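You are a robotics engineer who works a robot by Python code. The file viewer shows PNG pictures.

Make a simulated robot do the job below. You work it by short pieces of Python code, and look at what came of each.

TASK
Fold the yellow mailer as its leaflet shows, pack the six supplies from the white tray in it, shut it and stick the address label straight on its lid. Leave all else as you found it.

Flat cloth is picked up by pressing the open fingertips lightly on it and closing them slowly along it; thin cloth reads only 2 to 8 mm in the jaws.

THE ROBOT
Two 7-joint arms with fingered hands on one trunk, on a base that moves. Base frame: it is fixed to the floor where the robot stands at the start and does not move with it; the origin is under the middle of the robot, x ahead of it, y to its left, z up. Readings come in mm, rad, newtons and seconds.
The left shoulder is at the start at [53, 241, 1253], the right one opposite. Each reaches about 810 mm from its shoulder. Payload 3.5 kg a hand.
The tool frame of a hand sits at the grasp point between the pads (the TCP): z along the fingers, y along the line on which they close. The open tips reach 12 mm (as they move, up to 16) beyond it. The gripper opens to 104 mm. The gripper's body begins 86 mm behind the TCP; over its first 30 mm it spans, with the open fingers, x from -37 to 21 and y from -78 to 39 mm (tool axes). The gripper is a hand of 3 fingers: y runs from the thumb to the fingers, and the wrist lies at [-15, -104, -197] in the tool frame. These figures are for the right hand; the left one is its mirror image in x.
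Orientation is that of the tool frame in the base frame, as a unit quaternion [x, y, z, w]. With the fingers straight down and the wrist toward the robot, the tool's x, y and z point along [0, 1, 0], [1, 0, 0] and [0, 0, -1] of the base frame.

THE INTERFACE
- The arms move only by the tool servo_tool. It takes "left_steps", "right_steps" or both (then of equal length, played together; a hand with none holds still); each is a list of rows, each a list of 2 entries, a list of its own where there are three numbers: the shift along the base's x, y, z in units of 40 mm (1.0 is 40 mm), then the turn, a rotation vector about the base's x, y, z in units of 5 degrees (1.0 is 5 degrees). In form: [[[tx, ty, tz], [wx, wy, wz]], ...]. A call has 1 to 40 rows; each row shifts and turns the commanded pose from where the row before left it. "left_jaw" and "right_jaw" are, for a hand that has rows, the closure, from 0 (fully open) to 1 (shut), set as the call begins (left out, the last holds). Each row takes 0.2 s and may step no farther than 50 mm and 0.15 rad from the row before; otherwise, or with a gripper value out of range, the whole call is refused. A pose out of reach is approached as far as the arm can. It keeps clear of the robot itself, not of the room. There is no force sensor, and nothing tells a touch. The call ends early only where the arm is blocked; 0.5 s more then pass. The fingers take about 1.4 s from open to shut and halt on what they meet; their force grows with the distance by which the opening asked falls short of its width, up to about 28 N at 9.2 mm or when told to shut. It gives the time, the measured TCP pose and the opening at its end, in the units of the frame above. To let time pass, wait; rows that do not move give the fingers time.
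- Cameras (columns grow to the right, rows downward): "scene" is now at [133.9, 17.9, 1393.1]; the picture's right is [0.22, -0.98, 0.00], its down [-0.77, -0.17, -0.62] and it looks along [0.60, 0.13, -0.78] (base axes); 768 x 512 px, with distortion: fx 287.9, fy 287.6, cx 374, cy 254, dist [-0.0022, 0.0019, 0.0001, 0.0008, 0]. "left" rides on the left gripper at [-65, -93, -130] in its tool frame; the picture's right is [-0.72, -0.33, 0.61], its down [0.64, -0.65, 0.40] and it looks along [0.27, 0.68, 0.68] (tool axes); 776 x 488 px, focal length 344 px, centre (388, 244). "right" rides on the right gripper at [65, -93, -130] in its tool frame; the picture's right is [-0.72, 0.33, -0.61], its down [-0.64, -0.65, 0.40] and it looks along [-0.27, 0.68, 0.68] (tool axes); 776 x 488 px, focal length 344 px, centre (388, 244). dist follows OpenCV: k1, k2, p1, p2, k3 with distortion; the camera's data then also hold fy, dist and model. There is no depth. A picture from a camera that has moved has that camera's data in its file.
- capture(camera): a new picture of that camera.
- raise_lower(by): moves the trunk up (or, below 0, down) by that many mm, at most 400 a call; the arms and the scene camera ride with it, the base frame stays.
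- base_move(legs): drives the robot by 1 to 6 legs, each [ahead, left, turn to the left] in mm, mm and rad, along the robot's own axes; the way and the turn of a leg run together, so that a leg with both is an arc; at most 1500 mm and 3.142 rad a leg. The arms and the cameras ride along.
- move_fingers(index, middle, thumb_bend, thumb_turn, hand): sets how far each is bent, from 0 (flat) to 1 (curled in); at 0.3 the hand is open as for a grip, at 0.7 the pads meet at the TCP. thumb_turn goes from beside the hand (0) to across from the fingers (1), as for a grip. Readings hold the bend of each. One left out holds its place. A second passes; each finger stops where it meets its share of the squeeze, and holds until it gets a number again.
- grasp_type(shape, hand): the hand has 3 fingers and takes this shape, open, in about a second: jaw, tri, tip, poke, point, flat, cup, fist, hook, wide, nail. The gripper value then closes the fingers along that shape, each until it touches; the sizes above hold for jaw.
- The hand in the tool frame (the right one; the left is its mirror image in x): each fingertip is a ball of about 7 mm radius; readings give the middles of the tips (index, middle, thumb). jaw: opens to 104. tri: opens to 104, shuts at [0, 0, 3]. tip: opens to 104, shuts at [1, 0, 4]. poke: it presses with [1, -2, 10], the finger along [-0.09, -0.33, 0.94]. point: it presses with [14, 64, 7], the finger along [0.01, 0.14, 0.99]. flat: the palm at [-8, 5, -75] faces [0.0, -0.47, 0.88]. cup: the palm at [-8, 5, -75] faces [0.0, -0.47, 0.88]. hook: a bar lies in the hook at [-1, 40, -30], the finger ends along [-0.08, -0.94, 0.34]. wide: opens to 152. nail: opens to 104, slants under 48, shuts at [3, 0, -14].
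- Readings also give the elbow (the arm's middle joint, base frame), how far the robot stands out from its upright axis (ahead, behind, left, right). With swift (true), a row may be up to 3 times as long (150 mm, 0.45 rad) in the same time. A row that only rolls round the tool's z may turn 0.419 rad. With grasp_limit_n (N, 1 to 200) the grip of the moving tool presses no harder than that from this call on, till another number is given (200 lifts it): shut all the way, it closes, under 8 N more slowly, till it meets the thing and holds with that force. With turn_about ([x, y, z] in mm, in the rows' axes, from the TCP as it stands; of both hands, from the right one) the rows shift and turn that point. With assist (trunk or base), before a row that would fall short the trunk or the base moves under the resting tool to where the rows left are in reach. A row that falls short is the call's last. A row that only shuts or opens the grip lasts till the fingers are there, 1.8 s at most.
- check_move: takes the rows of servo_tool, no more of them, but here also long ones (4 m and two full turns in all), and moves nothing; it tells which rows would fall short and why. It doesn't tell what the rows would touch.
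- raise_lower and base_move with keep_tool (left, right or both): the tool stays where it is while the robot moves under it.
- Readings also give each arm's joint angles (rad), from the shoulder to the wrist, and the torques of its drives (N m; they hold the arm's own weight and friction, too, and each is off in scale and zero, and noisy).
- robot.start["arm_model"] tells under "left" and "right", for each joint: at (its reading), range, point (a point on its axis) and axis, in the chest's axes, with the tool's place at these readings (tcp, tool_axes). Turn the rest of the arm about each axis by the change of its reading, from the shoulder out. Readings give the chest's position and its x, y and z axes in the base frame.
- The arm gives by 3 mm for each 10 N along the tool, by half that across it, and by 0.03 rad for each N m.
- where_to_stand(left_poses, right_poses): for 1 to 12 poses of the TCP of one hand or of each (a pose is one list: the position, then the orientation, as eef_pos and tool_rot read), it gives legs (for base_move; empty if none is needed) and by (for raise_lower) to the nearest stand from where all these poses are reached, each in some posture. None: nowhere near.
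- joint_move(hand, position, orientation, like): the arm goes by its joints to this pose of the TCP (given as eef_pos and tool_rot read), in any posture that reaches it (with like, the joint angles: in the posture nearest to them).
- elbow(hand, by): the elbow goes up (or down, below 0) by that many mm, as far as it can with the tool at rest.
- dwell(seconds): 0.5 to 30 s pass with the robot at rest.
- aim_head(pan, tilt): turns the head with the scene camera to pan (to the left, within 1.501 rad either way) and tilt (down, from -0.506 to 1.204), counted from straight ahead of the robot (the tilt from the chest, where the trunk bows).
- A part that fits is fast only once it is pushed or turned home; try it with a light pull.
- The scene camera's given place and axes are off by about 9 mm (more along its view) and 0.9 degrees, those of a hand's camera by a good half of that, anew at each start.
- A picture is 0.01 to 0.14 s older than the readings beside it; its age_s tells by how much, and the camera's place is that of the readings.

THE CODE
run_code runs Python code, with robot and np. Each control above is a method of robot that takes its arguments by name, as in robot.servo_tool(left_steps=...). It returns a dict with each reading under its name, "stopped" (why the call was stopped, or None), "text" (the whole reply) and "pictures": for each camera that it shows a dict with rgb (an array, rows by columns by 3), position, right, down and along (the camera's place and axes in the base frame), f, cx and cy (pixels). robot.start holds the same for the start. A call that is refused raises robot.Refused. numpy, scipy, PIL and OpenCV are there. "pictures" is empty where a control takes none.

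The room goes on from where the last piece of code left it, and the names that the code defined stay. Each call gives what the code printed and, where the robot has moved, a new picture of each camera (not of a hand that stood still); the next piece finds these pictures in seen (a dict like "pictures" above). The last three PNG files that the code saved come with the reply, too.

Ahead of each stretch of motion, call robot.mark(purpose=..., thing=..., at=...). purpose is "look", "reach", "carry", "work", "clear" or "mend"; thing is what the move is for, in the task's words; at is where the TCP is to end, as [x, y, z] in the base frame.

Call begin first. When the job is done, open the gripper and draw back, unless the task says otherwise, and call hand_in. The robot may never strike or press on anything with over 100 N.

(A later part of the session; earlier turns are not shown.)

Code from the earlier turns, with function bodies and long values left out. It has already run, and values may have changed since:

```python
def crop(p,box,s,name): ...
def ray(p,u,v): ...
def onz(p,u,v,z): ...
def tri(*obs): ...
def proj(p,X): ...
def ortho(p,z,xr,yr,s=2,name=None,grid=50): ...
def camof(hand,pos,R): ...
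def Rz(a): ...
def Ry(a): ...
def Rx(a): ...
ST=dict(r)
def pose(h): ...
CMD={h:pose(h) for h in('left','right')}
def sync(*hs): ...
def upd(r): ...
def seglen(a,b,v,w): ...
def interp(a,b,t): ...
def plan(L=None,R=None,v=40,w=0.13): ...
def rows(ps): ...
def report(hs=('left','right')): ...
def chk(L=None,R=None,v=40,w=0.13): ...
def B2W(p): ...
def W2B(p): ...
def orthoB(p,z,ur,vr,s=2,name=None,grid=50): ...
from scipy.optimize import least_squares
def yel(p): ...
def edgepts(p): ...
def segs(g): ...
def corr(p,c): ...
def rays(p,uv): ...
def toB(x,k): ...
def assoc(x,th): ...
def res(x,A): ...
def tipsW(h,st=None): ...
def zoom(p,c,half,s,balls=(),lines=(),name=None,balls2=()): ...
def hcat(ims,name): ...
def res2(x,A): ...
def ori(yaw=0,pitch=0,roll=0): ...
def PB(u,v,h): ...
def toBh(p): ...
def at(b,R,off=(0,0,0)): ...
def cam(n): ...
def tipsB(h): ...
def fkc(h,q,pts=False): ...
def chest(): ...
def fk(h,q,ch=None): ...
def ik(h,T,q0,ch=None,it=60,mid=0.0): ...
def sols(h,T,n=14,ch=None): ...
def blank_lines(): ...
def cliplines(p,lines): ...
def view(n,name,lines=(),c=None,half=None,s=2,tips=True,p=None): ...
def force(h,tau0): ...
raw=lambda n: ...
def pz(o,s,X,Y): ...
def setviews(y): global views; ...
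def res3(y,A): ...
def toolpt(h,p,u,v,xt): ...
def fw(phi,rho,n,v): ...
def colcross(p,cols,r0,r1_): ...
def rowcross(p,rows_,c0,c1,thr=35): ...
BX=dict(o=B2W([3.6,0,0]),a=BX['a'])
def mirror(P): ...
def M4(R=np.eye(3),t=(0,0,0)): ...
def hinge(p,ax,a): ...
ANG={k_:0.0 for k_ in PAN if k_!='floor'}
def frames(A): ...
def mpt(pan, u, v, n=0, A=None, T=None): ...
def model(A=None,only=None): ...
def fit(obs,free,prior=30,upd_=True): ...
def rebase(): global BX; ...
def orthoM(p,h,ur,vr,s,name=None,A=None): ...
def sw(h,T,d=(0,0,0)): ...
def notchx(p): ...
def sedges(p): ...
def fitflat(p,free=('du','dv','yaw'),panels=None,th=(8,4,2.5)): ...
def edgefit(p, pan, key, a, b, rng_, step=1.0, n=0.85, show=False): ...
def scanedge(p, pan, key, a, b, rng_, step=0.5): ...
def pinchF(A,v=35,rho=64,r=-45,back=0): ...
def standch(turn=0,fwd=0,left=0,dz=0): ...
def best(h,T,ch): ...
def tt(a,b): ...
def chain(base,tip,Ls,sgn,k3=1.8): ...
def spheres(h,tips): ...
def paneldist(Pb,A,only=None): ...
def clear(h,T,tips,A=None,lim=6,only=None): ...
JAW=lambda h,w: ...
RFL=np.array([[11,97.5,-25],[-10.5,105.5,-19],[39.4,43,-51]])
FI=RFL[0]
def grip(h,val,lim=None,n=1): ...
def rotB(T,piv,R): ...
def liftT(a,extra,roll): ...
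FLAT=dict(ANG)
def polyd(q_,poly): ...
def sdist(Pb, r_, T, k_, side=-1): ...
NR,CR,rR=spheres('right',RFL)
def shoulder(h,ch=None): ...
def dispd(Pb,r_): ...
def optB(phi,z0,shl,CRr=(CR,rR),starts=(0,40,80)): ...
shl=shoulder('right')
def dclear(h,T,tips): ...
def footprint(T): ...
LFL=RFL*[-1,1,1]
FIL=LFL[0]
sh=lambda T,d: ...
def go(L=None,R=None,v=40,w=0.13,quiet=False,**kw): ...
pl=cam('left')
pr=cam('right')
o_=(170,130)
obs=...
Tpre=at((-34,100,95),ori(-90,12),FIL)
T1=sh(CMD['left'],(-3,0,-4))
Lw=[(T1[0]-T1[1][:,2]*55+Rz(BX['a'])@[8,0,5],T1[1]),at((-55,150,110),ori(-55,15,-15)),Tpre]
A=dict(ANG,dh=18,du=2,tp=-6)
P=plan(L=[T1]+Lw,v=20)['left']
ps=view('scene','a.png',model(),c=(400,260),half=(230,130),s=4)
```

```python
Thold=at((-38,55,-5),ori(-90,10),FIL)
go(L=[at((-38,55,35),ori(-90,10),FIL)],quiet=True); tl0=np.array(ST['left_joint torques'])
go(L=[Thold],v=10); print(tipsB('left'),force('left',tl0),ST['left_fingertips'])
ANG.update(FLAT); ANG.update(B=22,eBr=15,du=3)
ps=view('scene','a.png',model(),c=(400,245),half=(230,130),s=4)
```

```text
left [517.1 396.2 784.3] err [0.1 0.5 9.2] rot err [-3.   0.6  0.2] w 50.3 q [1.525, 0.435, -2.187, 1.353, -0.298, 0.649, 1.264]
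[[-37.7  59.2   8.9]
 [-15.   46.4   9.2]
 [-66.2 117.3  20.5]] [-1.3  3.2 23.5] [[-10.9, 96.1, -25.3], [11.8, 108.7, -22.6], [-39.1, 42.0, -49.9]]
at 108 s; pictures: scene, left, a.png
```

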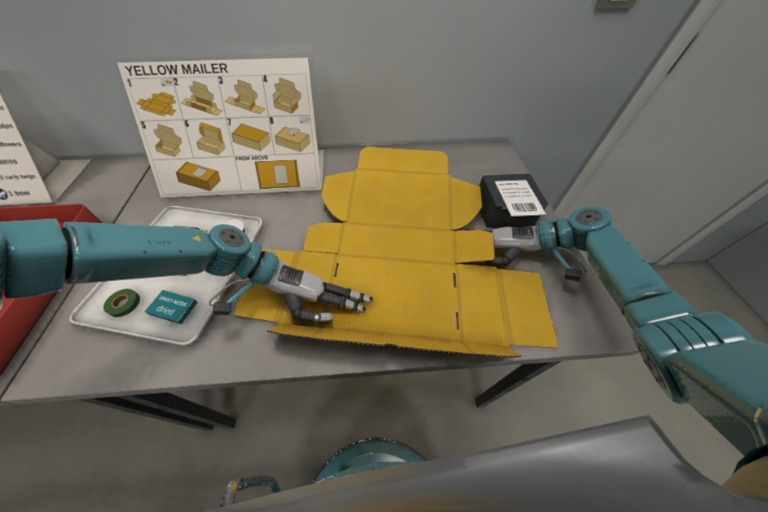

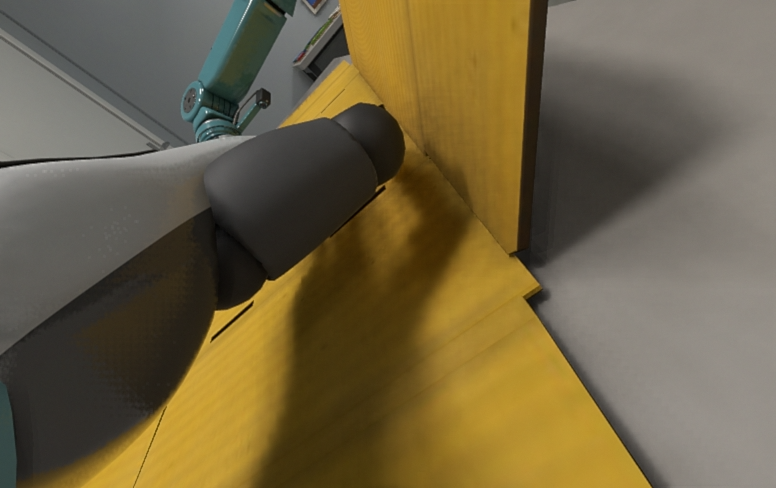

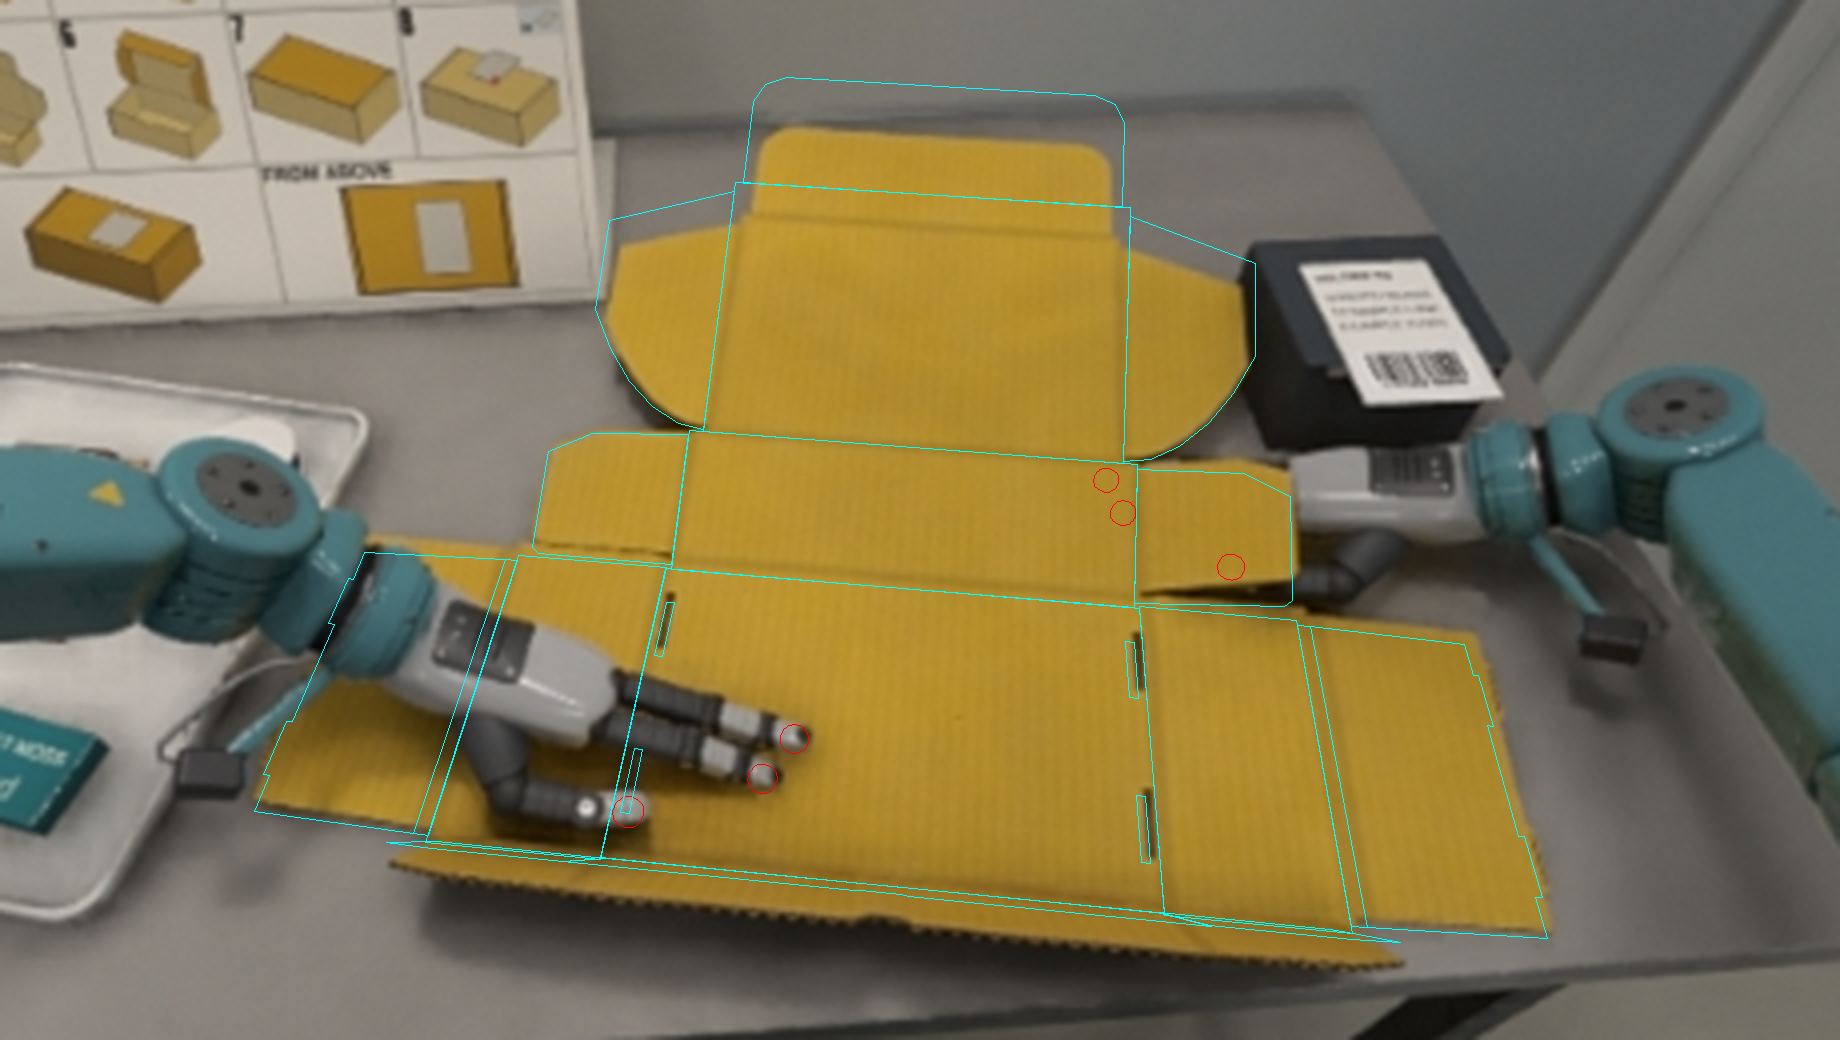

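```python
o_=(170,115)
obs=[(ps,pz(o_,4,1551,932),('Ir',-79,-302)),(ps,pz(o_,4,1477,633),('Ir',79,-302)),(ps,pz(o_,4,1288,470),('eBr',149,-208)),(ps,pz(o_,4,1248,362),('Wr',240,-193.5)),(ps,pz(o_,4,1241,287),('Wr',300,-193.5)),(ps,pz(o_,4,606,320),('Wl',240,193.5)),(ps,pz(o_,4,622,246),('Wl',300,193.5)),(ps,pz(o_,4,368,537),('Il',79,302)),(ps,pz(o_,4,256,803),('Il',-79,302)),(ps,pz(o_,4,551,447),('eBl',149,208)),
 (ps,pz(o_,4,1406,964),('eFr',-149,-208)),(ps,pz(o_,4,390,863),('eFl',-149,208)),(ps,pz(o_,4,1136,632),('floor',62,-124)),(ps,pz(o_,4,1152,858),('floor',-62,-124)),(ps,pz(o_,4,671,594),('floor',62,124)),(ps,pz(o_,4,744,212),('lid',332,120)),(ps,pz(o_,4,1118,238),('lid',332,-120))]
pl=cam('left'); obs+=[(pl,(541,290),('Sl',-86,215)),(pl,(212,339),('floor',62,124)),(pl,(253,303),('floor',27.5,124)),(pl,(384,188),('floor',-62,124))]
fit(obs,['du','dv','dh','yaw','tp','tr','B','lid','F','eBr'],prior=8)
print(mpt('floor',-85,-131),mpt('floor',-85,131),mpt('floor',85,-131),mpt('floor',85,131))
```

```text
{'du': 3.6, 'dv': -3.1, 'dh': 8.9, 'yaw': 0.2, 'tp': -2.6, 'tr': 0.2, 'B': 11.3, 'lid': -2.8, 'F': 60.9, 'eBr': 28.3} res [0.7 0.4 1.3 1.1 0.5 0.2 0.4 1.4 1.8 0.6 0.9 0.2 0.5 0.6 0.9 0.3 0.8 0.5 2.2 1.  0.3]
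[ -80.03 -133.32    1.52] [-81.   126.58   2.5 ] [  88.43 -132.72    9.25] [ 87.46 127.18  10.23]
at 108 s; pictures: none, as the robot has not moved
```

```python
FLAT=dict(FLAT,du=3.5,dv=-2.5,yaw=0.2,F=62)
def optB2(phi,rho,z0,shl,vt):
    A=dict(FLAT,B=phi); T=frames(A); C,r_=CR,rR
    def f(z):
        Tt=at(z[:3],ori(z[3],z[4],z[5]),FI); Pb=toBh(Tt[0]+C@Tt[1].T); dB,q_=sdist(Pb,r_,T,'B'); dL,_=sdist(Pb,r_,T,'lid'); d=np.minimum(dB,dL); i=d.argmin(); pen=lambda d,m:np.maximum(0,m-d.min())
        w_=Tt[0]+Tt[1]@np.array([-15,-104,-197.])
        return np.r_[3*d[i],0.15*(q_[i,0]-84.3-rho),0.4*pen(sdist(Pb,r_,T,'eBr')[0],-3),0.3*pen(sdist(Pb,r_,T,'Wr')[0],-3),3*pen(Pb[:,2]-r_,4),2*pen(dispd(Pb,r_),7),
            max(0,np.linalg.norm(w_-shl)-562),0.05*(z[1]-vt),(z[3:]-z0[3:])*0.1,0.1*z[5],0.1*(z[3]-86),0.1*(z[4]-25)]
    c,s_=np.cos(np.radians(phi)),np.sin(np.radians(phi)); best_=None
    for off in((20,45) if phi>30 else (15,)):
        zz=np.array(z0,float); zz[0]=87+rho*c+off*s_; zz[2]=max(12,rho*s_-25*c); zz[1]=vt
        s=least_squares(f,zz,x_scale=[5,10,5,2,2,2],max_nfev=50)
        if best_ is None or s.cost<best_.cost: best_=s
    return best_.x
z=np.array([148,-122,12.5,82,22,0.]); PZ={}
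for phi,rho,vt in((25,72,-112),(35,82,-95),(45,100,-75),(55,125,-55),(65,155,-45),(77,175,-40),(90,180,-40),(105,180,-40),(115,150,-40),(125,122,-40),(135,103,-40),(150,85,-40),(162,77,-40),(173,72,-40)):
    z=optB2(phi,rho,z,shl,vt); PZ[phi]=z; T=at(z[:3],ori(*z[3:]),FI); print(phi,z.round(),clear('right',T,RFL,dict(FLAT,B=phi),lim=4),dclear('right',T,RFL),sw('right',T)[0])
```

```text
25 [ 156. -112.   11.   81.   23.   -1.] {'B': ('idx2', -2.0), 'eBr': ('th3', -8.5), 'Wr': ('mid1', -6.3), 'table': ('th2', 2.0)} ('palm', 4.8) 538
35 [ 159. -102.   23.   72.   31.   10.] {'B': ('idx2', 0.0), 'eBr': ('palm', -15.3), 'Wr': ('idx1', 2.5), 'table': ('th1', 3.8)} ('palm', 6.6) 553
45 [184. -65.  30.  67.  34.   5.] {'B': ('th2', -0.3), 'eBr': ('palm', -10.2), 'Ir': ('cam', 2.3), 'table': ('th1', 3.8)} ('palm', 6.2) 537
55 [222. -53. 104.  77.  30.   3.] {'lid': ('th2', 0.0), 'Wr': ('th1', -3.2)} ('th1', 24.5) 551
65 [212. -45. 141.  81.  27.   1.] {'lid': ('th2', 0.0), 'Wr': ('th1', -1.2)} ('th1', 65.5) 539
77 [184. -40. 172.  84.  26.   1.] {'lid': ('th2', -0.0), 'Wr': ('th1', 0.5)} ('th1', 100.2) 508
90 [144. -40. 184.  85.  26.   0.] {'lid': ('th2', 0.0), 'Wr': ('th2', 1.0)} ('th1', 121.1) 469
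105 [ 96. -40. 180.  85.  25.   0.] {'lid': ('th2', -0.0), 'Wr': ('th2', 0.9)} ('wrist', 138.4) 427
115 [ 78. -40. 144.  86.  25.   0.] {'lid': ('th2', 0.0), 'Wr': ('th2', 0.8)} ('wrist', 117.1) 423
125 [ 71. -40. 109.  86.  25.   0.] {'lid': ('th2', -0.0), 'Wr': ('th2', 0.8)} ('wrist', 97.6) 431
135 [ 67. -40.  83.  86.  25.   0.] {'lid': ('th2', -0.0), 'Wr': ('th2', 0.8)} ('wrist', 86.4) 440
150 [ 64. -40.  55.  86.  25.   0.] {'B': ('th2', 0.3), 'lid': ('th2', -0.0), 'eBr': ('th2', 2.6), 'Wr': ('th2', 0.8)} ('wrist', 78.3) 453
162 [ 62. -40.  37.  86.  25.   0.] {'B': ('th2', 0.0), 'lid': ('th2', 1.2), 'eBr': ('th2', 1.7), 'Wr': ('th2', 2.7)} ('wrist', 76.6) 462
173 [ 62. -40.  22.  86.  25.   0.] {'B': ('th2', -0.0), 'eBr': ('th2', 1.4)} ('wrist', 76.2) 470
at 108 s; pictures: none, as the robot has not moved
```

```python
def phiof(T):
    Pb=toBh(T[0]+CR@T[1].T)
    for phi in np.arange(0,180,1.0):
        F_=frames(dict(FLAT,B=phi))
        if min(sdist(Pb,rR,F_,'B')[0].min(),sdist(Pb,rR,F_,'lid')[0].min())>0: return phi
ZS=[(148,-112,24,79,25),(152,-98,42,77,28),(162,-78,68,77,29),(176,-58,105,79,28),(182,-46,145,82,27),(172,-40,175,84,26),(144,-40,184,85,25)]
RB=[at(z[:3],ori(*z[3:]),FI) for z in ZS]
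for T in plan(R=RB,v=14)['right']:
    ph=phiof(T); print(toBh(T[0]+T[1]@FI).round(),ph,dclear('right',T,RFL),clear('right',T,RFL,dict(FLAT,B=ph),lim=-2))
RB2=[at(PZ[k_][:3],ori(*PZ[k_][3:]),FI) for k_ in(105,115,125)]; RB3=[at(PZ[k_][:3],ori(*PZ[k_][3:]),FI) for k_ in(135,150,162,173)]
o=chk(R=RB+RB2+RB3)
```

```text
[ 148. -122.   13.] 29.0 ('palm', 8.6) {'eBr': ('idx2', -8.0)}
[ 148. -117.   18.] 35.0 ('palm', 10.9) {'eBr': ('idx1', -8.1)}
[ 148. -112.   24.] 41.0 ('palm', 13.9) {'eBr': ('idx1', -9.8)}
[ 150. -105.   33.] 48.0 ('palm', 15.2) {'eBr': ('palm', -11.0)}
[152. -98.  42.] 54.0 ('palm', 15.7) {'eBr': ('palm', -11.3)}
[155. -91.  51.] 55.0 ('palm', 12.8) {'eBr': ('th1', -6.6), 'Wr': ('idx1', -4.4)}
[159. -85.  59.] 66.0 ('palm', 12.3) {'eBr': ('th1', -13.0)}
[162. -78.  68.] 70.0 ('palm', 12.2) {'eBr': ('th1', -13.2)}
[166. -73.  77.] 74.0 ('palm', 15.6) {'eBr': ('th1', -11.1)}
[169. -68.  87.] 76.0 ('palm', 22.4) {'eBr': ('th2', -2.9), 'Wr': ('th2', -2.7)}
[173. -63.  96.] 73.0 ('palm', 30.3) {'Wr': ('th2', -7.2)}
[176. -58. 105.] 75.0 ('th1', 38.1) {'Wr': ('th1', -4.6)}
[178. -55. 115.] 76.0 ('th1', 45.4) {'Wr': ('th1', -2.4)}
[179. -52. 125.] 77.0 ('th1', 53.8) {}
[181. -49. 135.] 77.0 ('th1', 62.9) {}
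[182. -46. 145.] 77.0 ('th1', 72.6) {}
[179. -44. 155.] 79.0 ('th1', 83.4) {}
[175. -42. 165.] 80.0 ('th1', 94.3) {}
[172. -40. 175.] 82.0 ('th1', 105.2) {}
[163. -40. 178.] 85.0 ('th1', 110.7) {}
[153. -40. 181.] 88.0 ('th1', 116.6) {}
[144. -40. 184.] 90.0 ('th1', 122.9) {}
every row is in reach
right fingertips at the last pose, as now bent (base frame): [[553.0, 192.0, 840.0], [577.0, 194.0, 842.0], [504.0, 146.0, 842.0]]
at 108 s; pictures: scene
```

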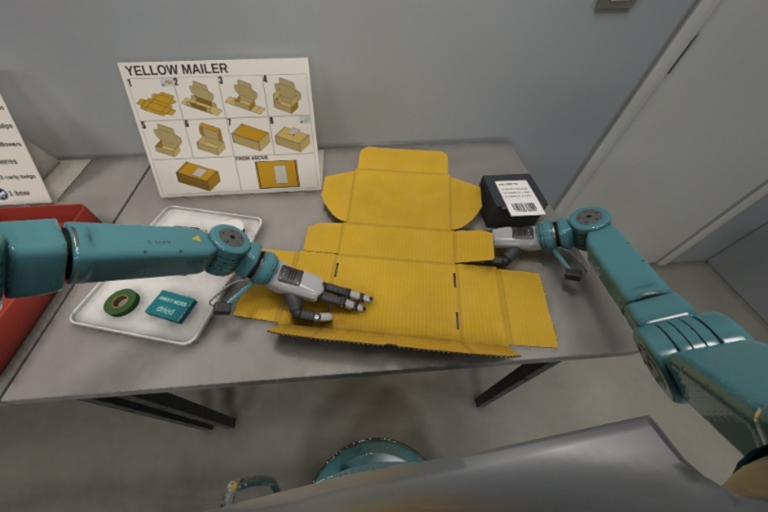

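```python
ZS=[(148,-112,22,79,25),(153,-92,34,76,28),(166,-62,46,76,29),(170,-45,60,80,28),(160,-42,66,85,27),(143,-42,68,86,26),(126,-42,67,87,25),(108,-42,62,87,25),(93,-42,54,87,25)]
RB=[at(z[:3],ori(*z[3:]),FI) for z in ZS]
for T in RB:
    ph=phiof(T); print(toBh(T[0]+T[1]@FI).round(),ph,dclear('right',T,RFL),clear('right',T,RFL,dict(FLAT,B=ph),lim=1))
o=chk(R=RB)
if 'every row' in o['text']:
    robot.mark(purpose="work",thing="back wall: fold up",at=RB[-1][0])
    go(R=RB[:6],v=13); print(tipsB('right'),tipsB('left'))
    ANG.update(FLAT); ANG['B']=88
    ps=view('scene','a.png',model(),c=(400,215),half=(230,160),s=3.5)
```

```text
[ 148. -112.   22.] 40.0 ('palm', 13.9) {'B': ('idx2', 0.6), 'eBr': ('idx1', -9.7)}
[153. -92.  34.] 52.0 ('palm', 17.1) {'B': ('idx1', 0.7), 'eBr': ('palm', -15.4)}
[166. -62.  46.] 75.0 ('palm', 9.0) {'B': ('th2', 0.3), 'eBr': ('th1', -3.7)}
[170. -45.  60.] 71.0 ('wrist', 0.6) {'B': ('th2', 0.7), 'eBr': ('th1', -1.3)}
[160. -42.  66.] 76.0 ('wrist', 4.3) {'B': ('th2', 0.7)}
[143. -42.  68.] 90.0 ('wrist', 15.7) {'B': ('th2', 0.4)}
[126. -42.  67.] 104.0 ('wrist', 26.2) {'B': ('th2', 0.4)}
[108. -42.  62.] 121.0 ('wrist', 37.3) {'B': ('th2', 0.4)}
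[ 93. -42.  54.] 137.0 ('wrist', 47.2) {}
every row is in reach
right fingertips at the last pose, as now bent (base frame): [[582.0, 181.0, 872.0], [607.0, 184.0, 873.0], [535.0, 135.0, 874.0]]
right [617.4  89.8 824.9] err [ 2.8 -2.6  0.4] rot err [ 1.   0.9 -1. ] w 57.3 q [0.592, 0.552, -0.183, 1.133, 1.669, -1.326, -1.429]
[[ 153.7  -45.7   65.7]
 [ 170.9  -35.8   67.9]
 [ 105.5 -100.7   70.4]] [[-42.8  56.4  24.8]
 [-25.1  44.5  26.8]
 [-73.2 121.4  21.2]]
at 111 s; pictures: scene, right, left, a.png
```

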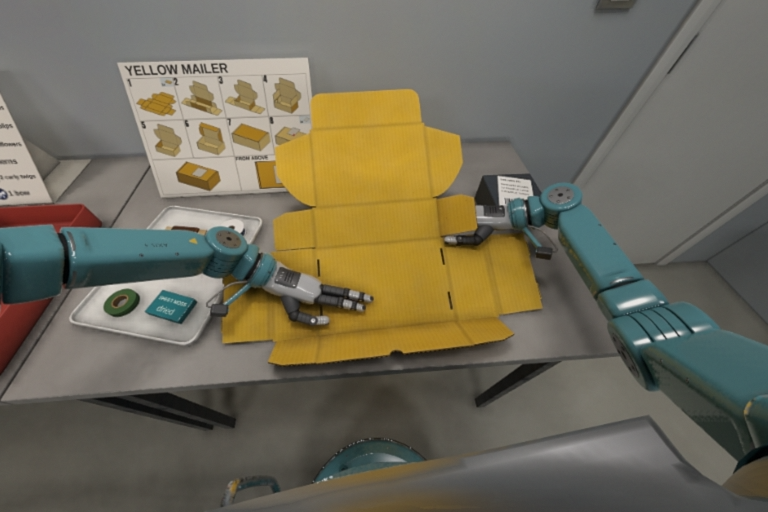

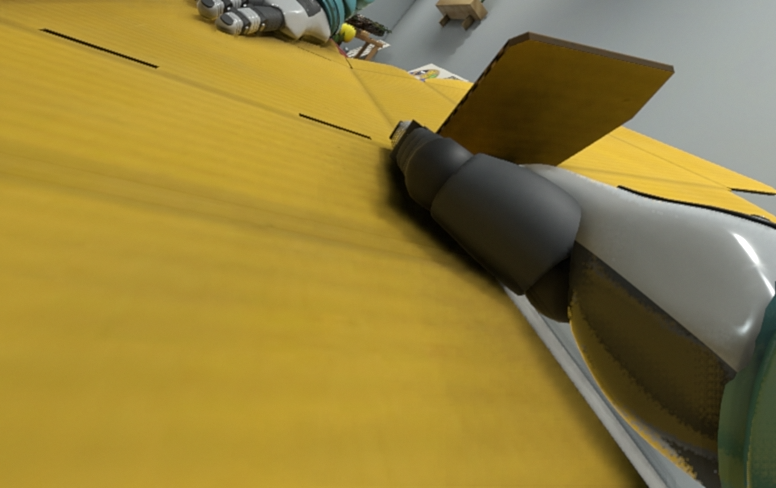

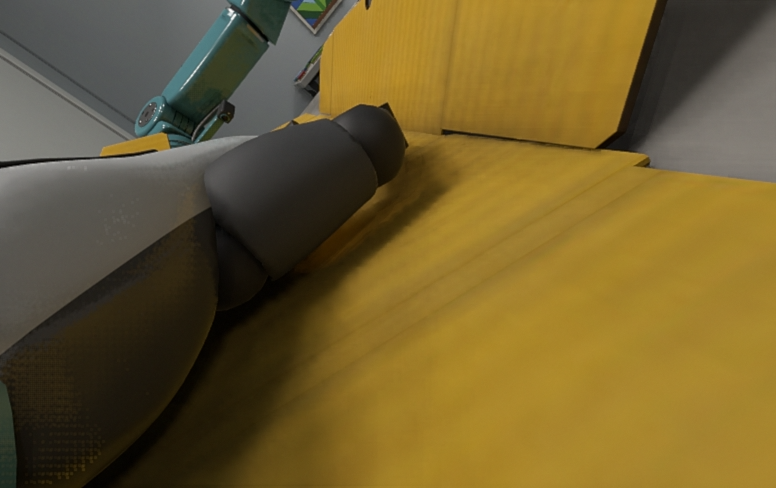

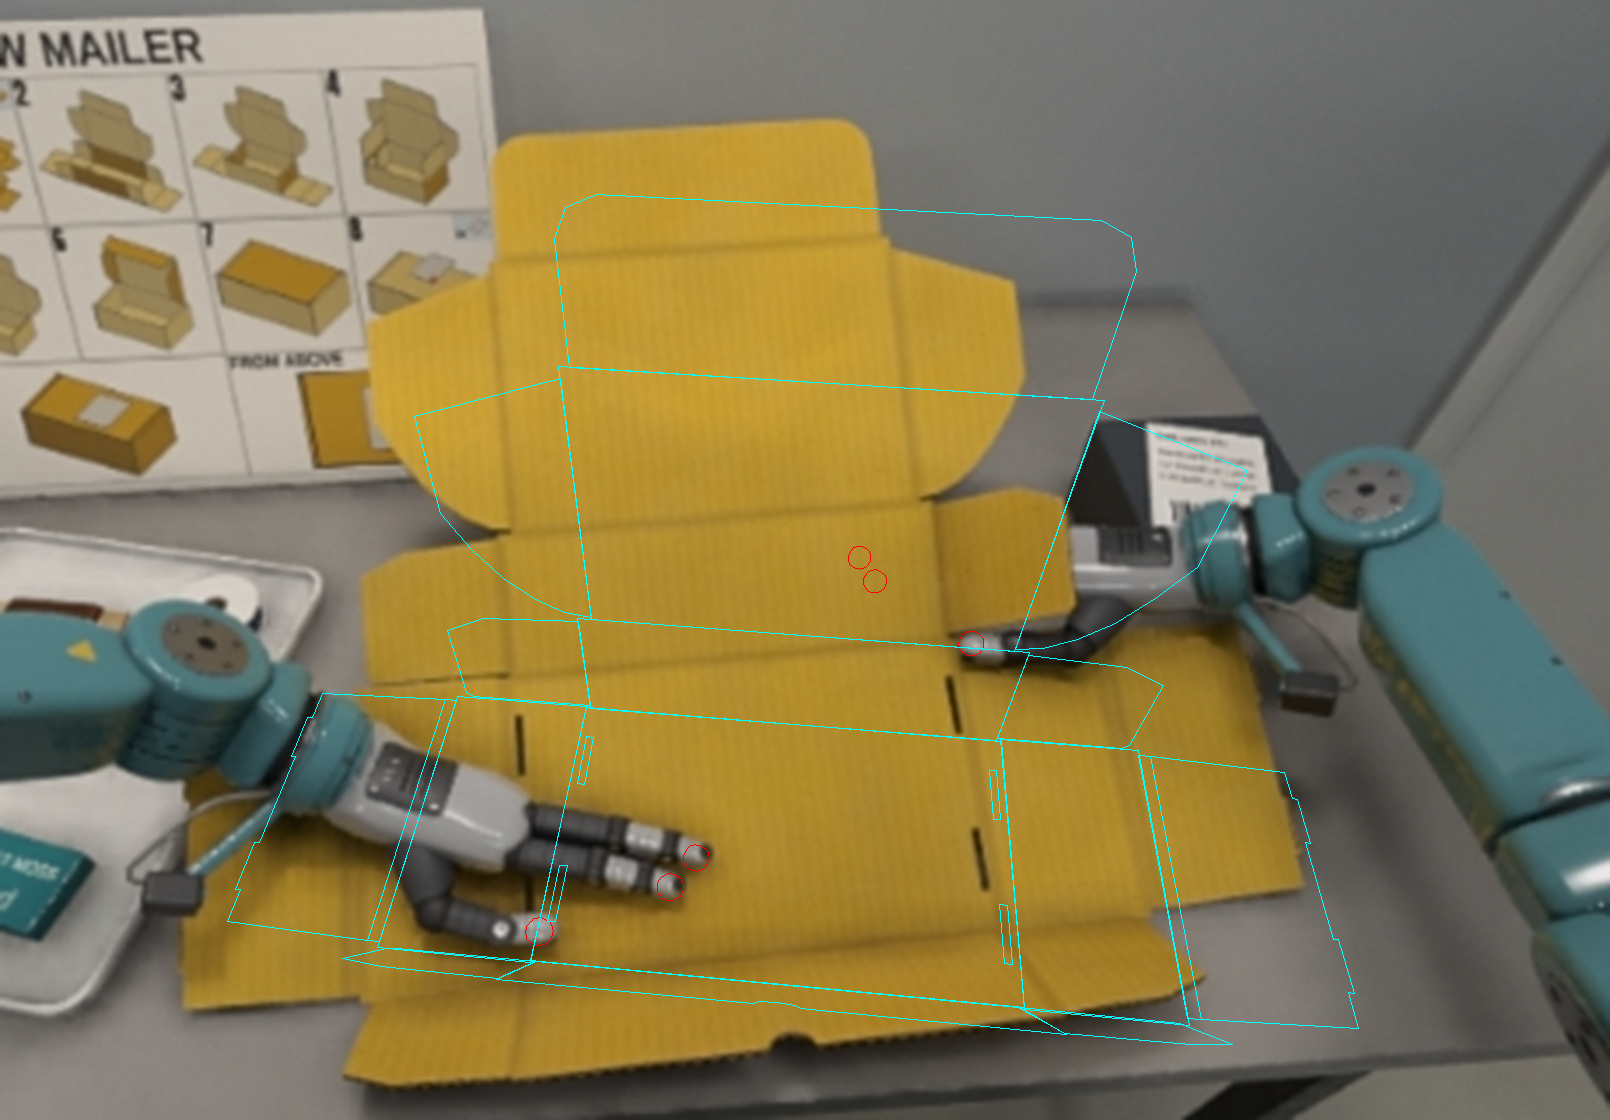

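```python
import inspect
from PIL import Image
ps=cam('scene'); pl=cam('left'); pr=cam('right')
zoom(ps,(370,270),(210,140),4,[],[],'s.png')
zoom(pl,(388,244),(388,244),2,[],[],'l.png')
zoom(pr,(388,244),(388,244),2,[],[],'r.png')
print(tipsB('left'),tipsB('right'))
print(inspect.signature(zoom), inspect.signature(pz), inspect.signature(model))
```

```text
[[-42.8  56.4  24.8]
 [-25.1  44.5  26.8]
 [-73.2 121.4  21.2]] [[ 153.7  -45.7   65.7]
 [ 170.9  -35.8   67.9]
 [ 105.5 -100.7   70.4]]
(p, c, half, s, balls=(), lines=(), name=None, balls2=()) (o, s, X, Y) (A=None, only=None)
at 111 s; pictures: s.png, l.png, r.png
```

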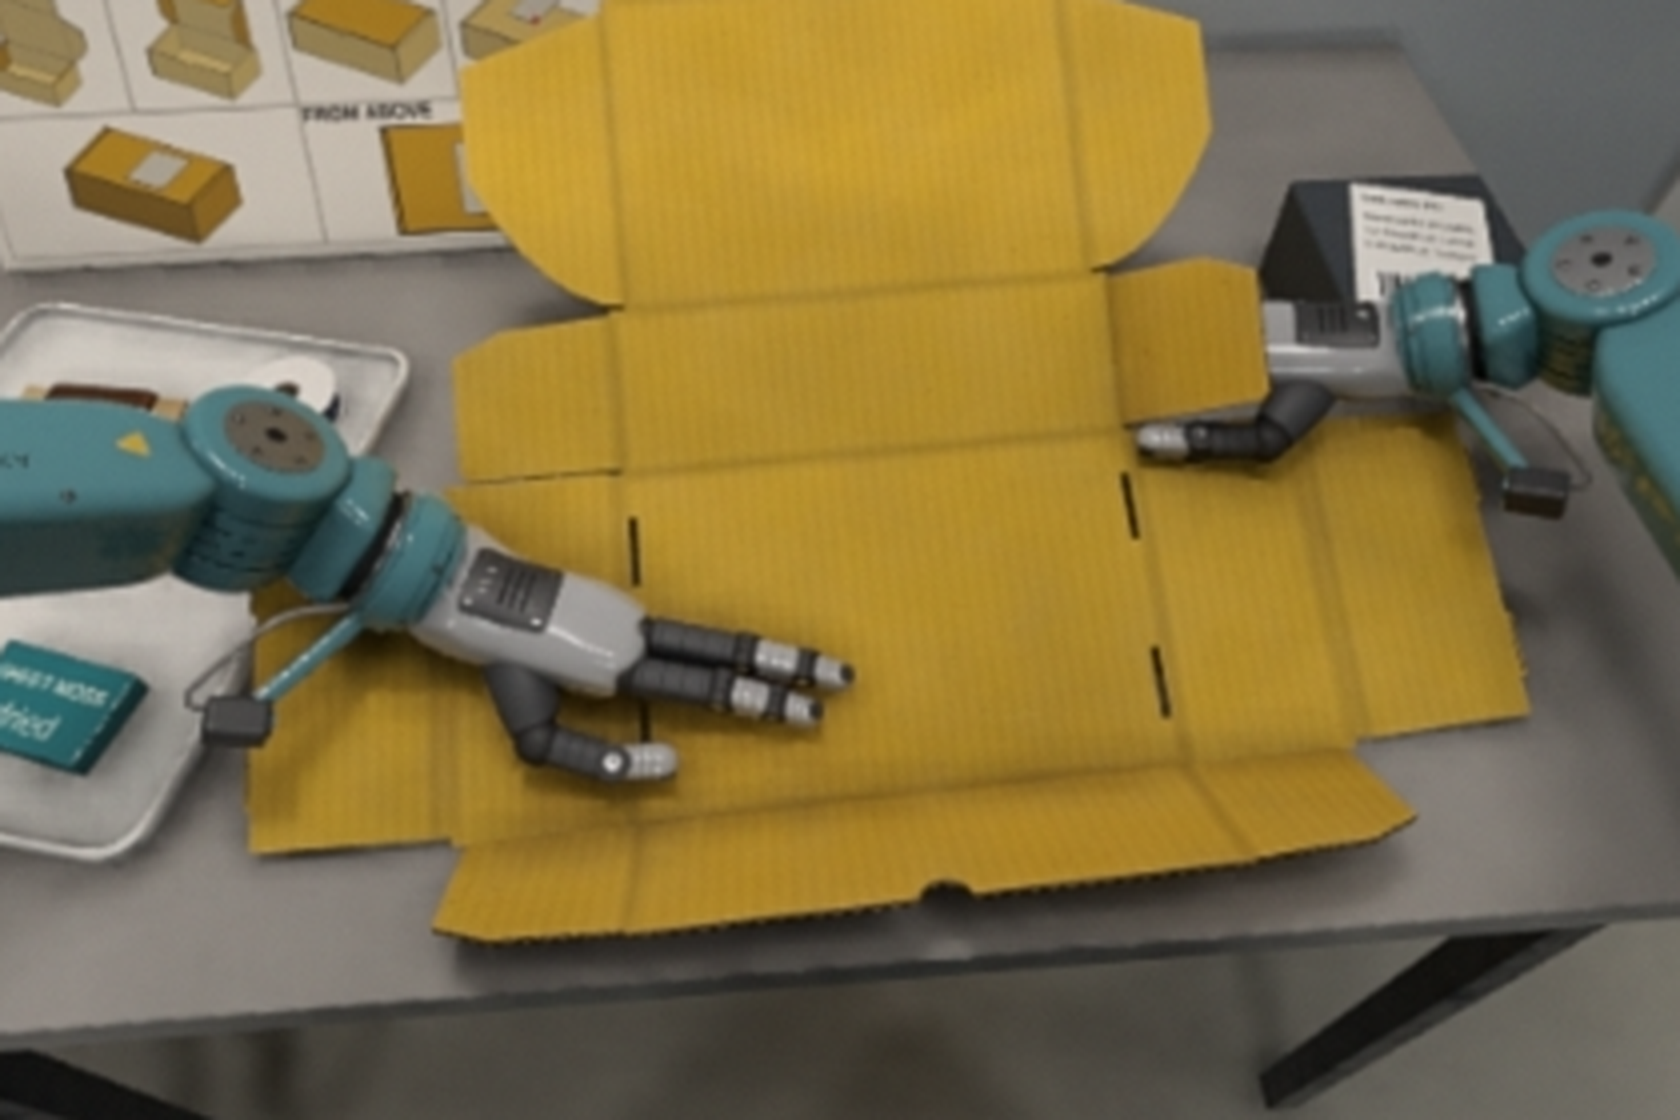

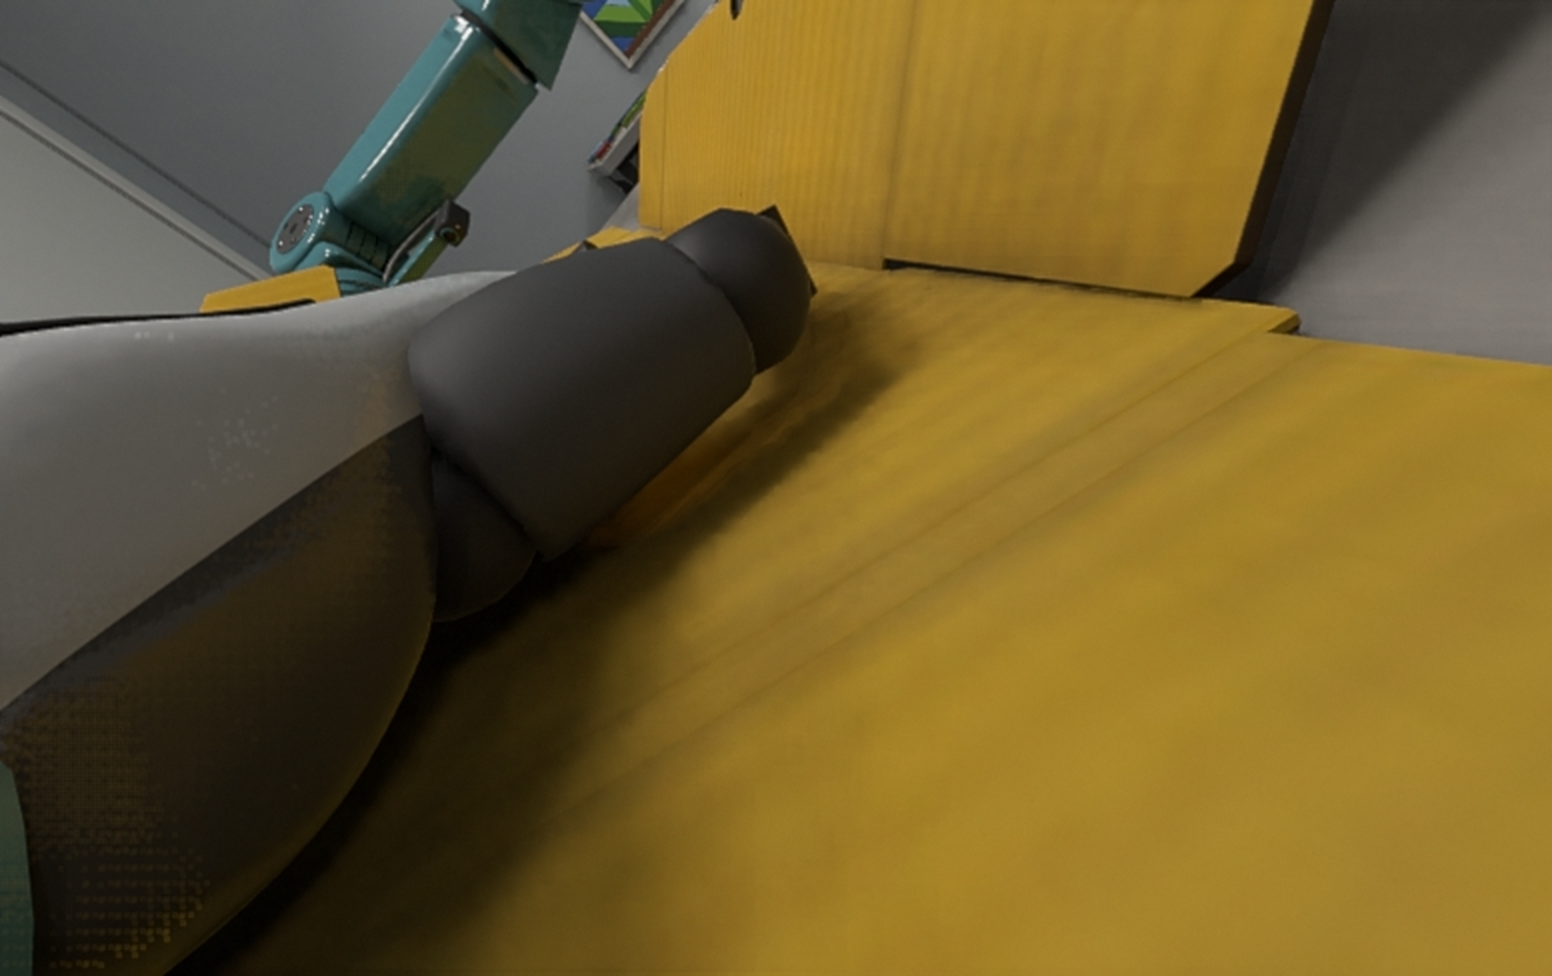

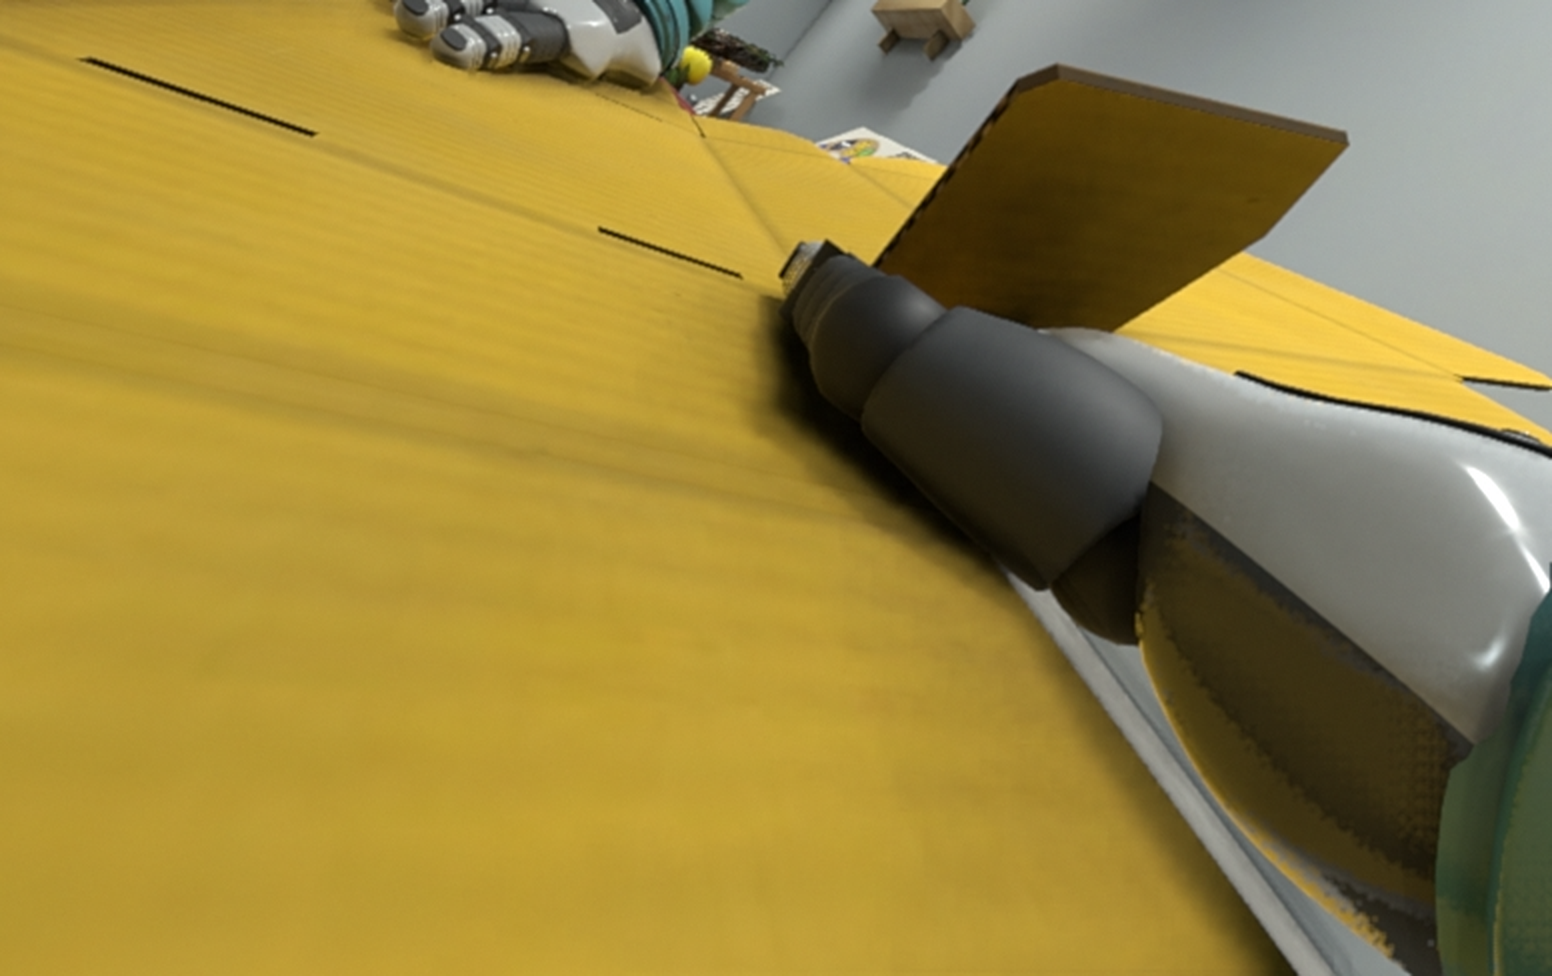

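```python
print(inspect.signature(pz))
Z=lambda X,Y:np.array(pz((160,130),4,X,Y))
print(Z(0,0))
obs=[(ps,Z(1124,474),('floor',62,-124)),(ps,Z(1136,538),('floor',27.5,-124)),(ps,Z(1155,648),('floor',-27.5,-124)),(ps,Z(1167,716),('floor',-62,-124)),
(ps,Z(633,518),('floor',62,124)),(ps,Z(637,585),('floor',27.5,124)),(ps,Z(250,854),('Il',-79,302)),(ps,Z(1529,713),('Ir',-79,-302)),
(ps,Z(452,846),('Sl',-86,215)),(ps,Z(1358,748),('Sr',-86,-215)),(ps,Z(461,70),('Wl',300,193.5)),(ps,Z(1198,22),('Wr',300,-193.5)),
(ps,Z(622,306),('lid',168,120)),(ps,Z(1093,268),('lid',168,-120)),(ps,Z(454,358),('eBl',149,208)),(ps,Z(433,931),('eFl',-149,208)),(ps,Z(1417,819),('eFr',-149,-208)),(ps,Z(1258,270),('eBr',149,-208)),(ps,Z(1270,392),('eBr',91,-208))]
Z2=lambda X,Y:np.array(pz((0,0),2,X,Y))
obs+=[(pr,Z2(84,59),('floor',-62,-124)),(pr,Z2(316,134),('floor',-27.5,-124)),(pr,Z2(599,230),('floor',27.5,-124)),(pr,Z2(742,276),('floor',62,-124)),(pr,Z2(1348,138),('eBr',149,-208)),(pr,Z2(1058,71),('eBr',91,-208))]
ANG.update(B=20,tp=-20,dh=50,yaw=10,eBr=35)
fit(obs,['du','dv','dh','yaw','tp','tr','B','lid','F','eBr','Sl','Sr'],prior=60)
view('scene','s.png',model(),c=(370,250),half=(260,170),s=3,p=ps)
for k_ in [('floor',-85,131),('floor',-85,-131),('floor',85,131),('floor',85,-131),('Il',-79,302),('Il',79,302),('Ir',79,-302),('Wl',300,193),('tuck',409,0)]: print(k_,mpt(*k_).round())
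print(clear('right',pose('right'),RFL,lim=10)); print(clear('left',pose('left'),LFL,lim=10))
```

```text
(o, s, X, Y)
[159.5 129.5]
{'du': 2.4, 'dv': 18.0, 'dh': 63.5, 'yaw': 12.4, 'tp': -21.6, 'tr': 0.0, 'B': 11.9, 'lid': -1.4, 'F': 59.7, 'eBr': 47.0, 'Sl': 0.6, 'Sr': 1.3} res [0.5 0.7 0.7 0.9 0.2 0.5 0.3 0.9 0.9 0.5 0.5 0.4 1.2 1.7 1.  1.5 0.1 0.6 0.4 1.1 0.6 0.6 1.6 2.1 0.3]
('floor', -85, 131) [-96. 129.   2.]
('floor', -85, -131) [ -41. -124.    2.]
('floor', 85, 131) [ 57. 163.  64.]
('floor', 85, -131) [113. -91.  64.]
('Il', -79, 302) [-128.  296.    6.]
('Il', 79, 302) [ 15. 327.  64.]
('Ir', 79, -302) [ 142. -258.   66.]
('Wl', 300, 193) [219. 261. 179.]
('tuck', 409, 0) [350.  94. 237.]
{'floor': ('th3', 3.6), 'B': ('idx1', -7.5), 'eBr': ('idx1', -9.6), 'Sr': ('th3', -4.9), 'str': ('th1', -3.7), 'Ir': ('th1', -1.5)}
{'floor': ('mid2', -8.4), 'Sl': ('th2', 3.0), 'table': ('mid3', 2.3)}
at 111 s; pictures: s.png
```

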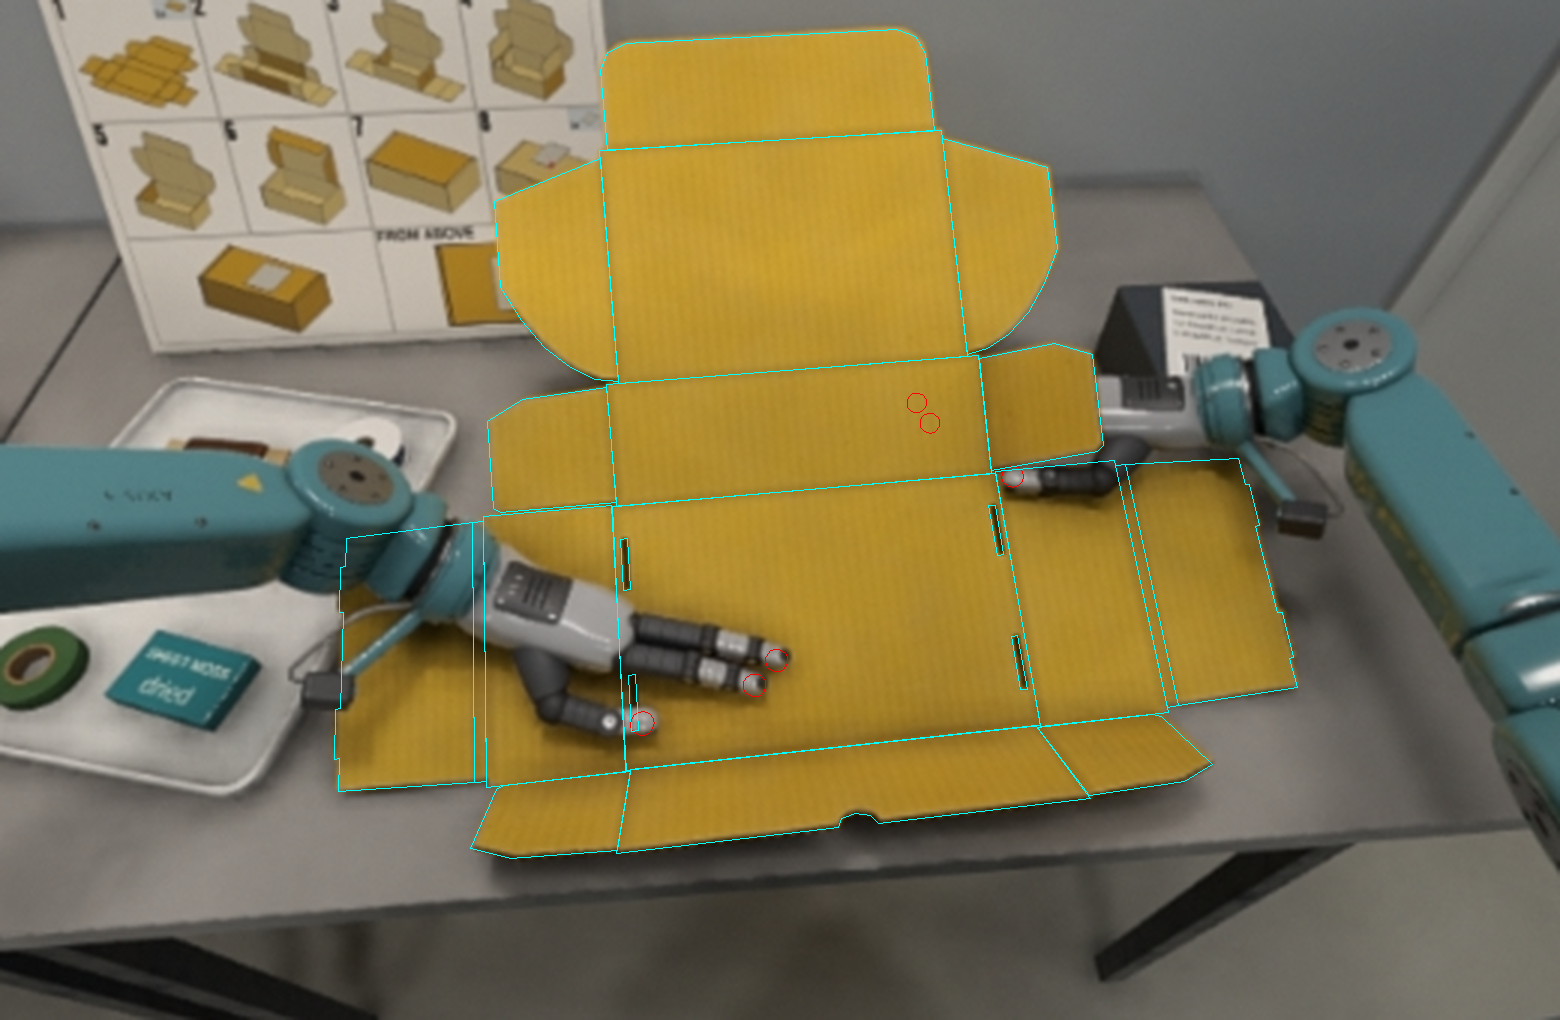

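```python
print(RFL,LFL,FI,FIL)
robot.mark(purpose='mend',thing='yellow mailer: free the thumb from the back ear',at=[float(x) for x in pose('right')[0]])
o=robot.move_fingers(thumb_bend=0.2,hand='right'); upd(o)
p_,R_=pose('right'); print(((tipsW('right')-p_)@R_).round(1)); print(tipsB('right'),tipsB('left'))
print({k_:v_ for k_,v_ in ST.items() if 'bend' in k_ or 'finger' in k_})
```

```text
[[ 11.   97.5 -25. ]
 [-10.5 105.5 -19. ]
 [ 39.4  43.  -51. ]] [[-11.   97.5 -25. ]
 [ 10.5 105.5 -19. ]
 [-39.4  43.  -51. ]] [ 11.   97.5 -25. ] [-11.   97.5 -25. ]
[[  0.8  91.  -19.6]
 [-10.1 106.4 -19.4]
 [108.4 -34.3 -80.6]]
[[ 158.9  -48.2   59.1]
 [ 171.1  -35.2   65.5]
 [  39.9 -177.9   60.5]] [[-40.7  55.   23.2]
 [-24.3  41.6  26.6]
 [-70.  117.5  25.9]]
{'left_bend': [0.0, 0.0, 0.97, 0.04], 'left_fingertips': [[-8.2, 100.9, -30.6], [8.6, 114.3, -30.2], [-38.7, 42.1, -50.0]], 'right_bend': [0.05, 0.0, 0.23, 0.05], 'right_fingertips': [[0.8, 91.0, -19.6], [-10.1, 106.4, -19.4], [108.4, -34.3, -80.6]]}
at 113 s; pictures: scene, right, left
```

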